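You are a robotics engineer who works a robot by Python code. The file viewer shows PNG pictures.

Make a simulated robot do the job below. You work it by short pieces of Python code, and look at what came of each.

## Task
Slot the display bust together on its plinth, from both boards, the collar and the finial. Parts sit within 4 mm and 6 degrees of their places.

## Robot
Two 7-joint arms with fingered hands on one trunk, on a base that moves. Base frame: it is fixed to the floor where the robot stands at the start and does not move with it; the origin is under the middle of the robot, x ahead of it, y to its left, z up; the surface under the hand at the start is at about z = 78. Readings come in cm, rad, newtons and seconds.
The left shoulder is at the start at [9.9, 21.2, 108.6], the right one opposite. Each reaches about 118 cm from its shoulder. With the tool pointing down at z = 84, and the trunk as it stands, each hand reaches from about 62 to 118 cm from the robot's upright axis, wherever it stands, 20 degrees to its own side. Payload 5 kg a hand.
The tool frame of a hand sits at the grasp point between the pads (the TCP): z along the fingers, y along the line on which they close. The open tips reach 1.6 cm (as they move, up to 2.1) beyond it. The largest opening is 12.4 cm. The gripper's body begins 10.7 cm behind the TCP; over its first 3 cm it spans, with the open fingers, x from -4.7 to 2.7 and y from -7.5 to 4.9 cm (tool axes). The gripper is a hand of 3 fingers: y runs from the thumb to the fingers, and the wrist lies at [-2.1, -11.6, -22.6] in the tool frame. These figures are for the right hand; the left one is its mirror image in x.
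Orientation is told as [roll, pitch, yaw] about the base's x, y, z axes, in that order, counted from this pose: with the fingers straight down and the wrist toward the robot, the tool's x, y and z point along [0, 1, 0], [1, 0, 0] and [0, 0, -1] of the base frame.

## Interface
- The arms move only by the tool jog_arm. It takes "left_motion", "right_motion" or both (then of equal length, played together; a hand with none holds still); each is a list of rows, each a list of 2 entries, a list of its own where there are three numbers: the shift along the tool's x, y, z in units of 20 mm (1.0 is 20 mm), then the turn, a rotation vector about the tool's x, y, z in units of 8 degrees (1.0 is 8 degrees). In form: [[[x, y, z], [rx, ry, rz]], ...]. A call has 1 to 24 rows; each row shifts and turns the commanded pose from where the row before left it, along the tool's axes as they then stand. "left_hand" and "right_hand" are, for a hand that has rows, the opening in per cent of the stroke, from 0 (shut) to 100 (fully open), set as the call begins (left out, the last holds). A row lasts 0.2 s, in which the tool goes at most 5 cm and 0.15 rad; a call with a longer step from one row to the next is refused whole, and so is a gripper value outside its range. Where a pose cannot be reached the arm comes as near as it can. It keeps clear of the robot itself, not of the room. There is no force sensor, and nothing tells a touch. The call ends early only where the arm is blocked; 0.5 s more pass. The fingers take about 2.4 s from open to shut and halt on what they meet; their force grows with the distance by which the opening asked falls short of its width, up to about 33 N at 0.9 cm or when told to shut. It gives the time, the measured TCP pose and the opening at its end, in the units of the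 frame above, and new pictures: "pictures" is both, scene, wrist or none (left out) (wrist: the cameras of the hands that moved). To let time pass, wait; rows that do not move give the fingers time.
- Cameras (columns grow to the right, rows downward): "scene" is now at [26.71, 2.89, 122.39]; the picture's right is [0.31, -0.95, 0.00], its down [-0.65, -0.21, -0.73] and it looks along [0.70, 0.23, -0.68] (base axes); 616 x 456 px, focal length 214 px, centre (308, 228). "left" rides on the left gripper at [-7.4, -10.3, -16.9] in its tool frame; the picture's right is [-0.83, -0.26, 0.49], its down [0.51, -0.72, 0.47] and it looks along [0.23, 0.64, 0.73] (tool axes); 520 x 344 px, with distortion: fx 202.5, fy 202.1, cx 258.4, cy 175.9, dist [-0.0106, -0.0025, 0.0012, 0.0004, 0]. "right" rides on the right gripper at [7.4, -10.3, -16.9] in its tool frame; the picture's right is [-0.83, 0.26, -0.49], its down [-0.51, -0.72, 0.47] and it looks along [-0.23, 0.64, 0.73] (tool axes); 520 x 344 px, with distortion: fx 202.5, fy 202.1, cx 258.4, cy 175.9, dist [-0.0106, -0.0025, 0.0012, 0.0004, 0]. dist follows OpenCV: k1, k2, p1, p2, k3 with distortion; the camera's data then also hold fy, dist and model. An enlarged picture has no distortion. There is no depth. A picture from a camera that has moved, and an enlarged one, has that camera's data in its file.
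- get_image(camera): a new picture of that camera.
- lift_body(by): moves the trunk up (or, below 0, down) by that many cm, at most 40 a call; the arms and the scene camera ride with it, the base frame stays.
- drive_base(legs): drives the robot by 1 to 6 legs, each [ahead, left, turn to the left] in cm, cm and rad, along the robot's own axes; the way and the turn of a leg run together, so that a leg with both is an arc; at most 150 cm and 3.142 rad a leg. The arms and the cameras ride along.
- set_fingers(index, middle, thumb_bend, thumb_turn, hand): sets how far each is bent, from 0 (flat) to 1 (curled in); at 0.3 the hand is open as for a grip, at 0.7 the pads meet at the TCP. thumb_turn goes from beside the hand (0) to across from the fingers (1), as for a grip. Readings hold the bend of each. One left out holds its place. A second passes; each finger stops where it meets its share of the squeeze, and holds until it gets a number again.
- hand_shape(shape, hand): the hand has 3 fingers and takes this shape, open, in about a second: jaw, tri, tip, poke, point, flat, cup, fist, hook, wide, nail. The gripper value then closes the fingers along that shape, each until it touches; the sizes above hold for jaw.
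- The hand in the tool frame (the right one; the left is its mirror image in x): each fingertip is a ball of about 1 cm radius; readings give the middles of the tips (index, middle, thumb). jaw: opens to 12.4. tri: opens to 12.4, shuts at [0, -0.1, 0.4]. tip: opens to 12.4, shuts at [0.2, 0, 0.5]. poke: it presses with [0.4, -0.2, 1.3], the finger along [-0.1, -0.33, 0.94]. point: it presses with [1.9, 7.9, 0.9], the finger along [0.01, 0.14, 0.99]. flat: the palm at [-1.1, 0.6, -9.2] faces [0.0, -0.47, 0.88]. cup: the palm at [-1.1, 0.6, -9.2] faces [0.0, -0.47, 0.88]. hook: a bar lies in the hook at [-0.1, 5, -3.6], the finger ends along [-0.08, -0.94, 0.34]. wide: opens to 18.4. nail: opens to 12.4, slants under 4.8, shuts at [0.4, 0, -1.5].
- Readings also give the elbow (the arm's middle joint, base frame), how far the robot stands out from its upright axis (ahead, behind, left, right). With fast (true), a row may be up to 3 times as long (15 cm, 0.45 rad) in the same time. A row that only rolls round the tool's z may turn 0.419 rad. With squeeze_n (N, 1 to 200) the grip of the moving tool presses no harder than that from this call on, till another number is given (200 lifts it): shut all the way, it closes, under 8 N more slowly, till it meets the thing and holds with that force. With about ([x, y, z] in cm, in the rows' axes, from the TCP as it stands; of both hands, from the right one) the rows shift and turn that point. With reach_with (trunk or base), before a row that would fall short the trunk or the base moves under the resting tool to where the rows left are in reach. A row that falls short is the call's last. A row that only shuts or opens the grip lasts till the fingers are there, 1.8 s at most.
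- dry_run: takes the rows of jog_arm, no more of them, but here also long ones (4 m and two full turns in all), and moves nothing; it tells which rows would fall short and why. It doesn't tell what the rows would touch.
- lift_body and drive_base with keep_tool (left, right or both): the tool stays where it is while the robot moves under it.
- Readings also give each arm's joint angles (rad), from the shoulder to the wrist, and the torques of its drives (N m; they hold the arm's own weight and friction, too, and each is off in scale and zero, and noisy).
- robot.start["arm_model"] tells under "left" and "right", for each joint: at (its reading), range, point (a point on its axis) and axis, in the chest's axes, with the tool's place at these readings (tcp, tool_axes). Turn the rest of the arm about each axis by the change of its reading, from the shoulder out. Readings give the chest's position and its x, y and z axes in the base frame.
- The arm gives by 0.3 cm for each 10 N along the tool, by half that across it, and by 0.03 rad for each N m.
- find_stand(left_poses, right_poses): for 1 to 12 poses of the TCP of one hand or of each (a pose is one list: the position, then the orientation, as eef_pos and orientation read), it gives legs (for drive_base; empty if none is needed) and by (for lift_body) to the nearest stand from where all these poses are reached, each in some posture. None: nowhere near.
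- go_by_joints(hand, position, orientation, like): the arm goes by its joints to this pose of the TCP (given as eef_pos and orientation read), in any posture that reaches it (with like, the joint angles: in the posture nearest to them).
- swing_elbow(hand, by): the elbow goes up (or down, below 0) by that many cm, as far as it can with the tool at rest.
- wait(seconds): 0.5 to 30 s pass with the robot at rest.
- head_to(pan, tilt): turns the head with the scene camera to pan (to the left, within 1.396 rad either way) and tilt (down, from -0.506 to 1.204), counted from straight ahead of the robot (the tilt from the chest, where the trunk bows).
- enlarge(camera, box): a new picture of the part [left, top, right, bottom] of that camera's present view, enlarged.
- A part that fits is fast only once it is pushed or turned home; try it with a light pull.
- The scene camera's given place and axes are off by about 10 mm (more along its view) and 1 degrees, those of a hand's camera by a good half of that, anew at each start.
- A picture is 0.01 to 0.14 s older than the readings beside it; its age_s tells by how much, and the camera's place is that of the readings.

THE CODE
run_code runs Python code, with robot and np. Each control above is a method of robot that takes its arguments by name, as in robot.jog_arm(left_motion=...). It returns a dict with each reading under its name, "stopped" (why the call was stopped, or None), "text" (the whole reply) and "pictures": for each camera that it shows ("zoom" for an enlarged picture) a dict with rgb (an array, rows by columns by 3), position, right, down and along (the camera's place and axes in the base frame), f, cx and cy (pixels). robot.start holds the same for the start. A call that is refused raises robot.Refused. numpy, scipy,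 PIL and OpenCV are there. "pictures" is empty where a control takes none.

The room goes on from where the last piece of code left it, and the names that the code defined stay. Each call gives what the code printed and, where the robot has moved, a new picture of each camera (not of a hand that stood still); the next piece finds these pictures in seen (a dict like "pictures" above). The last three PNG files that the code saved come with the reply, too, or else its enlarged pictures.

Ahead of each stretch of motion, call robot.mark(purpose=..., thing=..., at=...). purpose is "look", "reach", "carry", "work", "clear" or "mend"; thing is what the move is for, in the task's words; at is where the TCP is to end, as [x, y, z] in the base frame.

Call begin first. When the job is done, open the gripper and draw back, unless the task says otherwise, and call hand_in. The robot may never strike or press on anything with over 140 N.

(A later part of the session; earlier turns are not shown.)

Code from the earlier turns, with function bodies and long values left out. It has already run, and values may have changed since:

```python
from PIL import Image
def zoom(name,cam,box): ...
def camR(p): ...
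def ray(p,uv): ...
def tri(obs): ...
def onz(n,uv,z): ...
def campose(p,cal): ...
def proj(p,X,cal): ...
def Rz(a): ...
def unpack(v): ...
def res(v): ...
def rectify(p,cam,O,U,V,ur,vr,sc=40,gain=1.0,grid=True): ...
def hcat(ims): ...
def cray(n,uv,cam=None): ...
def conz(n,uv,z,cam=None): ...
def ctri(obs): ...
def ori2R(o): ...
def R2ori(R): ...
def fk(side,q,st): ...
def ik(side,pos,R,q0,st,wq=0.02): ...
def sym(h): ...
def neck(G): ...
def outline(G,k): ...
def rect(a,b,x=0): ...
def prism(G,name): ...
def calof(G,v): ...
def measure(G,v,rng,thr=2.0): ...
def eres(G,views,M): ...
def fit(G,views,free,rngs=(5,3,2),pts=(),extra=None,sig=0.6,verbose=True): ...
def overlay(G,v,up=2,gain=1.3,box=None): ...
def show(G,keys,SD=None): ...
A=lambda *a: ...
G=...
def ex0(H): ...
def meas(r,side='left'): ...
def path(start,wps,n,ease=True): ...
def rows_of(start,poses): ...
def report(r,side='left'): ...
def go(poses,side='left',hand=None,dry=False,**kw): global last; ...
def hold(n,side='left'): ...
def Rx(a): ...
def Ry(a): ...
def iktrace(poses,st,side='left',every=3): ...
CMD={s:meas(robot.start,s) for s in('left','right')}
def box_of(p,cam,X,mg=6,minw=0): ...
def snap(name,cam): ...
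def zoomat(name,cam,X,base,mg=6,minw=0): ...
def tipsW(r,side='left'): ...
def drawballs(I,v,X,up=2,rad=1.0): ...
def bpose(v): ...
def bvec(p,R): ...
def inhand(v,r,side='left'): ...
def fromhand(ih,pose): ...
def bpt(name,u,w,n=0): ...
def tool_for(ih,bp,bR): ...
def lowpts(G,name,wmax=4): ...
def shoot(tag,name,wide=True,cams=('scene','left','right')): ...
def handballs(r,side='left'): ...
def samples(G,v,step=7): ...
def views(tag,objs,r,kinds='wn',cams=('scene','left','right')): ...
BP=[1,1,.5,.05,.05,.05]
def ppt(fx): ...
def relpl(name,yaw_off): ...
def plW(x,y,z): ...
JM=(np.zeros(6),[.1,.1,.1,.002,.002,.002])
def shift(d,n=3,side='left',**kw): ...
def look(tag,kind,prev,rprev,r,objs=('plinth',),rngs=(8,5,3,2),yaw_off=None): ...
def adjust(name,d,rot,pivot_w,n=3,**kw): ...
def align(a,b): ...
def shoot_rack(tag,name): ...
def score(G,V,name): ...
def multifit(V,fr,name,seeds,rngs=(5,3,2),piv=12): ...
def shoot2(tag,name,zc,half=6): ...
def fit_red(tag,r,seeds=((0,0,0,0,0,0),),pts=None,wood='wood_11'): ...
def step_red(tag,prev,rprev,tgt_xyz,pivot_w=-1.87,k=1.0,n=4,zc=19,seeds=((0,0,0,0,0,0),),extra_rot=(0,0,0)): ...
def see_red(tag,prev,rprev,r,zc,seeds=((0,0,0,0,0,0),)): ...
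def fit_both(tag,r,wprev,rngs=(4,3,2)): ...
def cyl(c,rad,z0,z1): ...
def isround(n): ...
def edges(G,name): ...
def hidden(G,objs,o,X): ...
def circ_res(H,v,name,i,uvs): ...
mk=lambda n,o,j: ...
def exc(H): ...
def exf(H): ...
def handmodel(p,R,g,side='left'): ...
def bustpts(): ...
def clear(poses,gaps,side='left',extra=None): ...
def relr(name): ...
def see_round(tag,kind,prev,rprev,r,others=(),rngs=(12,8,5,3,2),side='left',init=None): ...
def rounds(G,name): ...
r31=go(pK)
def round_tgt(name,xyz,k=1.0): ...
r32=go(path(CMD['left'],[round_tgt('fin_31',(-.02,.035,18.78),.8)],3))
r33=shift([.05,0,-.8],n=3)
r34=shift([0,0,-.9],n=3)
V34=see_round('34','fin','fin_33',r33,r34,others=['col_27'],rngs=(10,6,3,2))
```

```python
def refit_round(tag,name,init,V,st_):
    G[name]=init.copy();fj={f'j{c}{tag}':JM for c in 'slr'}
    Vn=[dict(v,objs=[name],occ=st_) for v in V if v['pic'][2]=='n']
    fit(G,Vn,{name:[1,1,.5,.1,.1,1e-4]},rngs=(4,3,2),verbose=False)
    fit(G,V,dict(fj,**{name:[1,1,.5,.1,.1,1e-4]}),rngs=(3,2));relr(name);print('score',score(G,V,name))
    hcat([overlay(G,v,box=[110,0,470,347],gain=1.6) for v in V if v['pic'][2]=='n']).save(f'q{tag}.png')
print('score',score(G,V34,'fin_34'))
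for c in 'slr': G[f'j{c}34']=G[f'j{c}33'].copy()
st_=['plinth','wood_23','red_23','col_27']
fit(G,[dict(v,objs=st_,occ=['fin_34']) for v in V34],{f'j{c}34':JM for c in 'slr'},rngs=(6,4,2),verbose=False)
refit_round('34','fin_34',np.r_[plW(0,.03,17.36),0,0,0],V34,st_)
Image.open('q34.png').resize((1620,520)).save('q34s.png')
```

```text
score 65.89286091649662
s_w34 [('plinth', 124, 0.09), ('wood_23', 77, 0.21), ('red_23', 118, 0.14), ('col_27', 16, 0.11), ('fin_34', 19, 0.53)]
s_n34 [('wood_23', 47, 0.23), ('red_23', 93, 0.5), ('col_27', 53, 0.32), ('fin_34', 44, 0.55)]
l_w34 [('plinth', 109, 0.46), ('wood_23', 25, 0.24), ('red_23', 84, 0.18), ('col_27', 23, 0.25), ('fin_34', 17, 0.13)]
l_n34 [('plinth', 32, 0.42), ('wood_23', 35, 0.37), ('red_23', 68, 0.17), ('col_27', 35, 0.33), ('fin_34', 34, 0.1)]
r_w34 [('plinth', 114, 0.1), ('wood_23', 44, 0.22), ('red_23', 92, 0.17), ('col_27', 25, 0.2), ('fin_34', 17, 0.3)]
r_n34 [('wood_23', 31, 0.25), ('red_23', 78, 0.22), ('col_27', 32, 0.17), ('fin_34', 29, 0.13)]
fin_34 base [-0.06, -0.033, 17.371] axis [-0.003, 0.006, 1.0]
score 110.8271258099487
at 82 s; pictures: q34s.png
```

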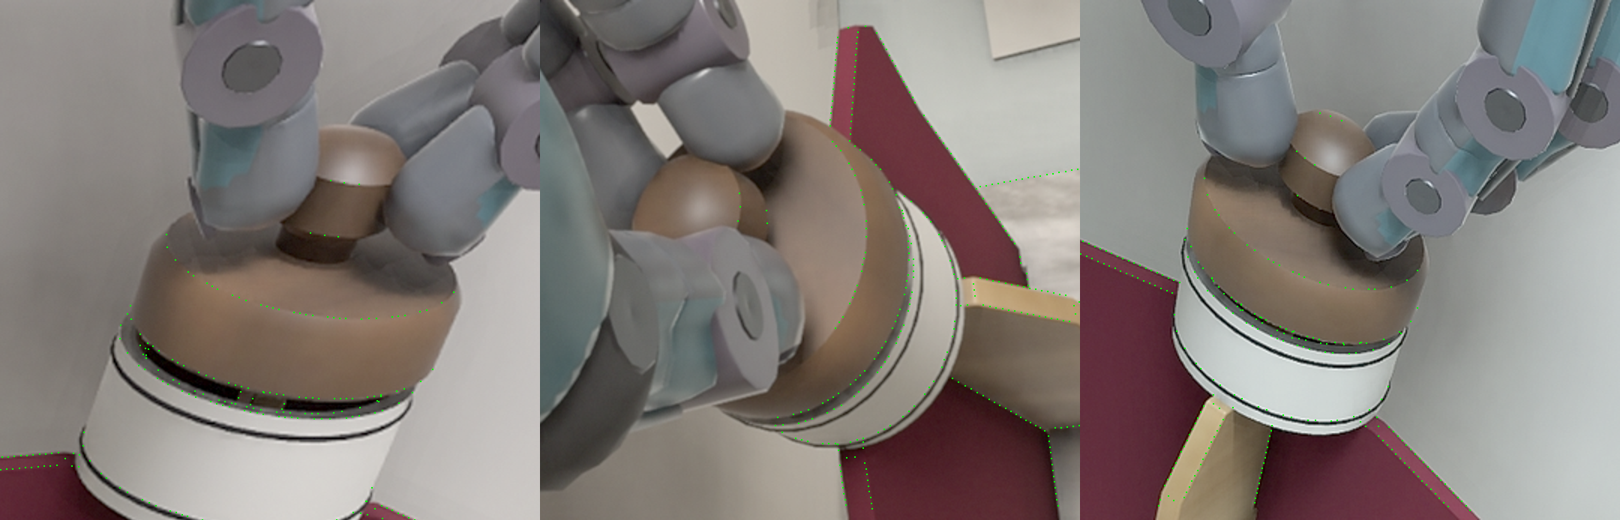

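```python
p0,Rc=CMD['left']
pL=path((p0,Rc),[(p0+A(0,0,3.5),Rc),(p0+A(-4,1.5,6.5),Rc),(p0+A(-14,8,8),Rc)],13)
robot.mark(purpose='clear',thing='finial',at=pL[-1][0].tolist())
r35=go(hold(3)+pL,hand=45)
for k,src in(('fin_35','fin_34'),('col_35','col_27'),('wood_35','wood_23'),('red_35','red_23')): G[k]=G[src].copy()
objs=['plinth','wood_35','red_35','col_35','fin_35']
for cam in('scene','left','right'):
    c=cam[0];snap(f'{c}_35',cam);G[f'j{c}35']=G[f'j{c}33'].copy()
    zoomat(f'{c}_p35',cam,edges(G,'plinth'),f'{c}_35',mg=3)
    zoomat(f'{c}_n35',cam,cyl(G['fin_35'],3.5,plW(0,0,13.5)[2],plW(0,0,21.5)[2]),f'{c}_35',minw=70)
for cam in('scene','left','right'):
    c=cam[0];zoomat(f'{c}_w35',cam,np.r_[edges(G,'plinth'),edges(G,'red_35'),edges(G,'fin_35')],f'{c}_35',mg=8)
V35=views('35',objs,r35,kinds='wpn');fj={f'j{c}35':JM for c in 'slr'}
fit(G,[dict(v,objs=objs[:3],occ=objs[3:]) for v in V35],fj,rngs=(8,5,3),verbose=False)
RP=[1,1,.5,.1,.1,1e-4]
fit(G,V35,dict(fj,wood_35=BP,red_35=BP,col_35=RP,fin_35=RP),rngs=(3,2));show(G,list(fj))
relpl('wood_35',-np.pi/2);relpl('red_35',0);relr('col_35');relr('fin_35')
```

```text
stopped None t 86.9 pos [ 68.62  -2.7  109.9 ] ori [-0.01, 0.0, -1.33] err [-0.19  0.06  0.03] [-0.0036, -0.0021, -0.0042] gap 5.4
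 tips [[-0.93, 3.65, 0.53], [1.58, 3.69, 0.52], [0.04, -3.94, 0.31]] q [2.41, 0.628, -1.335, 1.759, 1.911, -1.248, -0.134] tau [42.4, -0.22, 17.2, -3.5, 0.28, 1.21, 0.24] out [74.1, 29.7, 55.1, 69.0] chest [8.14, 0.03, 109.82]
s_w35 [('plinth', 103, 0.12), ('wood_35', 61, 0.15), ('red_35', 97, 0.14), ('col_35', 11, 0.08), ('fin_35', 23, 0.14)]
s_p35 [('plinth', 247, 0.08), ('wood_35', 74, 0.14), ('red_35', 78, 0.27)]
s_n35 [('wood_35', 43, 0.18), ('red_35', 91, 0.36), ('col_35', 52, 0.27), ('fin_35', 59, 0.42)]
l_w35 [('plinth', 76, 0.12), ('wood_35', 26, 0.14), ('red_35', 12, 0.15)]
l_p35 [('plinth', 103, 0.11), ('wood_35', 41, 0.2), ('red_35', 16, 0.04)]
l_n35 [('plinth', 5, 0.31), ('wood_35', 22, 0.08), ('red_35', 15, 0.09)]
r_w35 [('plinth', 96, 0.16), ('wood_35', 36, 0.19), ('red_35', 78, 0.11), ('col_35', 17, 0.08), ('fin_35', 18, 0.14)]
r_p35 [('plinth', 186, 0.1), ('wood_35', 58, 0.29), ('red_35', 97, 0.22)]
r_n35 [('wood_35', 29, 0.23), ('red_35', 72, 0.22), ('col_35', 29, 0.16), ('fin_35', 38, 0.14)]
js35 [0.0362, -0.1224, 0.0326, -0.0015, -0.0002, 0.0008] 
jl35 [-0.063, -0.1968, -0.0615, -0.0006, -0.0004, 0.0012] 
jr35 [0.0004, -0.0191, 0.0585, -0.0005, -0.0009, -0.0003] 
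wood_35 rot [0.0014, -0.0012, 0.0023] tenon mid [0.017, 0.041, -1.806] ends [3.522, 0.049, -1.801] [-3.487, 0.033, -1.811] shoulder [0.015, 0.044, 0.068] top [-0.011, 0.065, 18.56]
red_35 rot [0.0002, -0.0054, 0.0068] tenon mid [0.049, 0.02, -1.848] ends [0.019, 4.519, -1.847] [0.08, -4.48, -1.849] shoulder [0.039, 0.019, 0.025] top [-0.06, 0.014, 18.517]
col_35 base [-0.011, 0.092, 14.205] axis [0.005, -0.001, 1.0]
fin_35 base [-0.082, 0.003, 17.338] axis [0.001, -0.002, 1.0]
at 87 s; pictures: scene, left, s_w35.png, l_w35.png, r_w35.png
```

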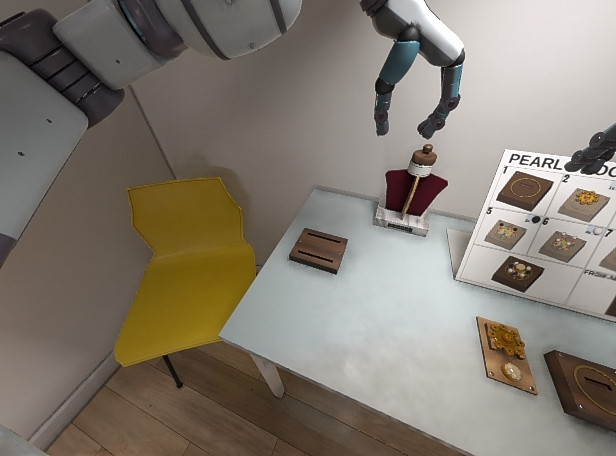

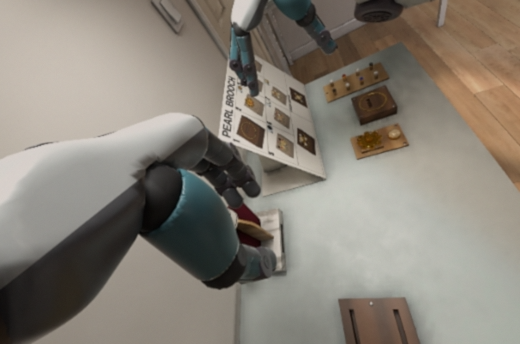

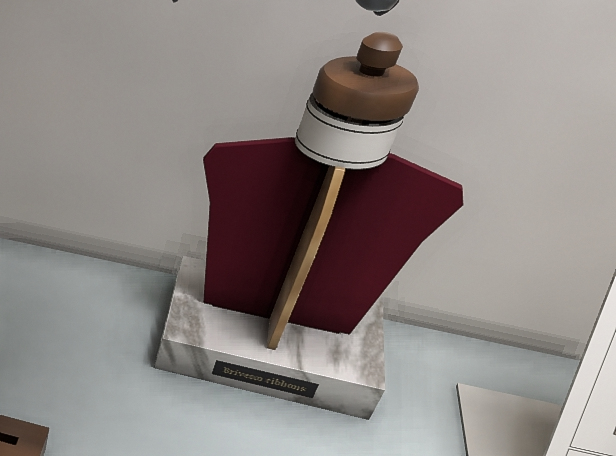

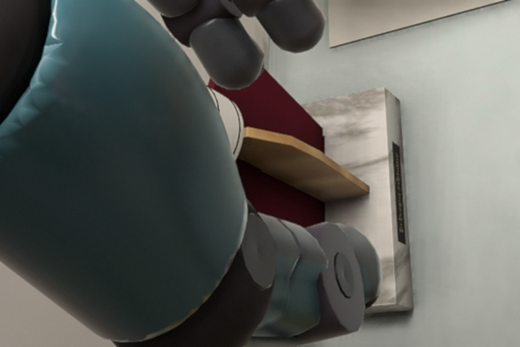

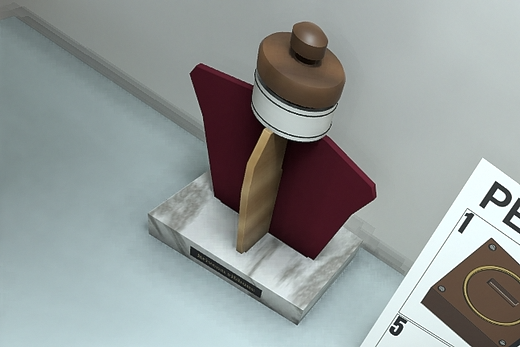

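Request:
hand_in()

```text
Handed in.
```

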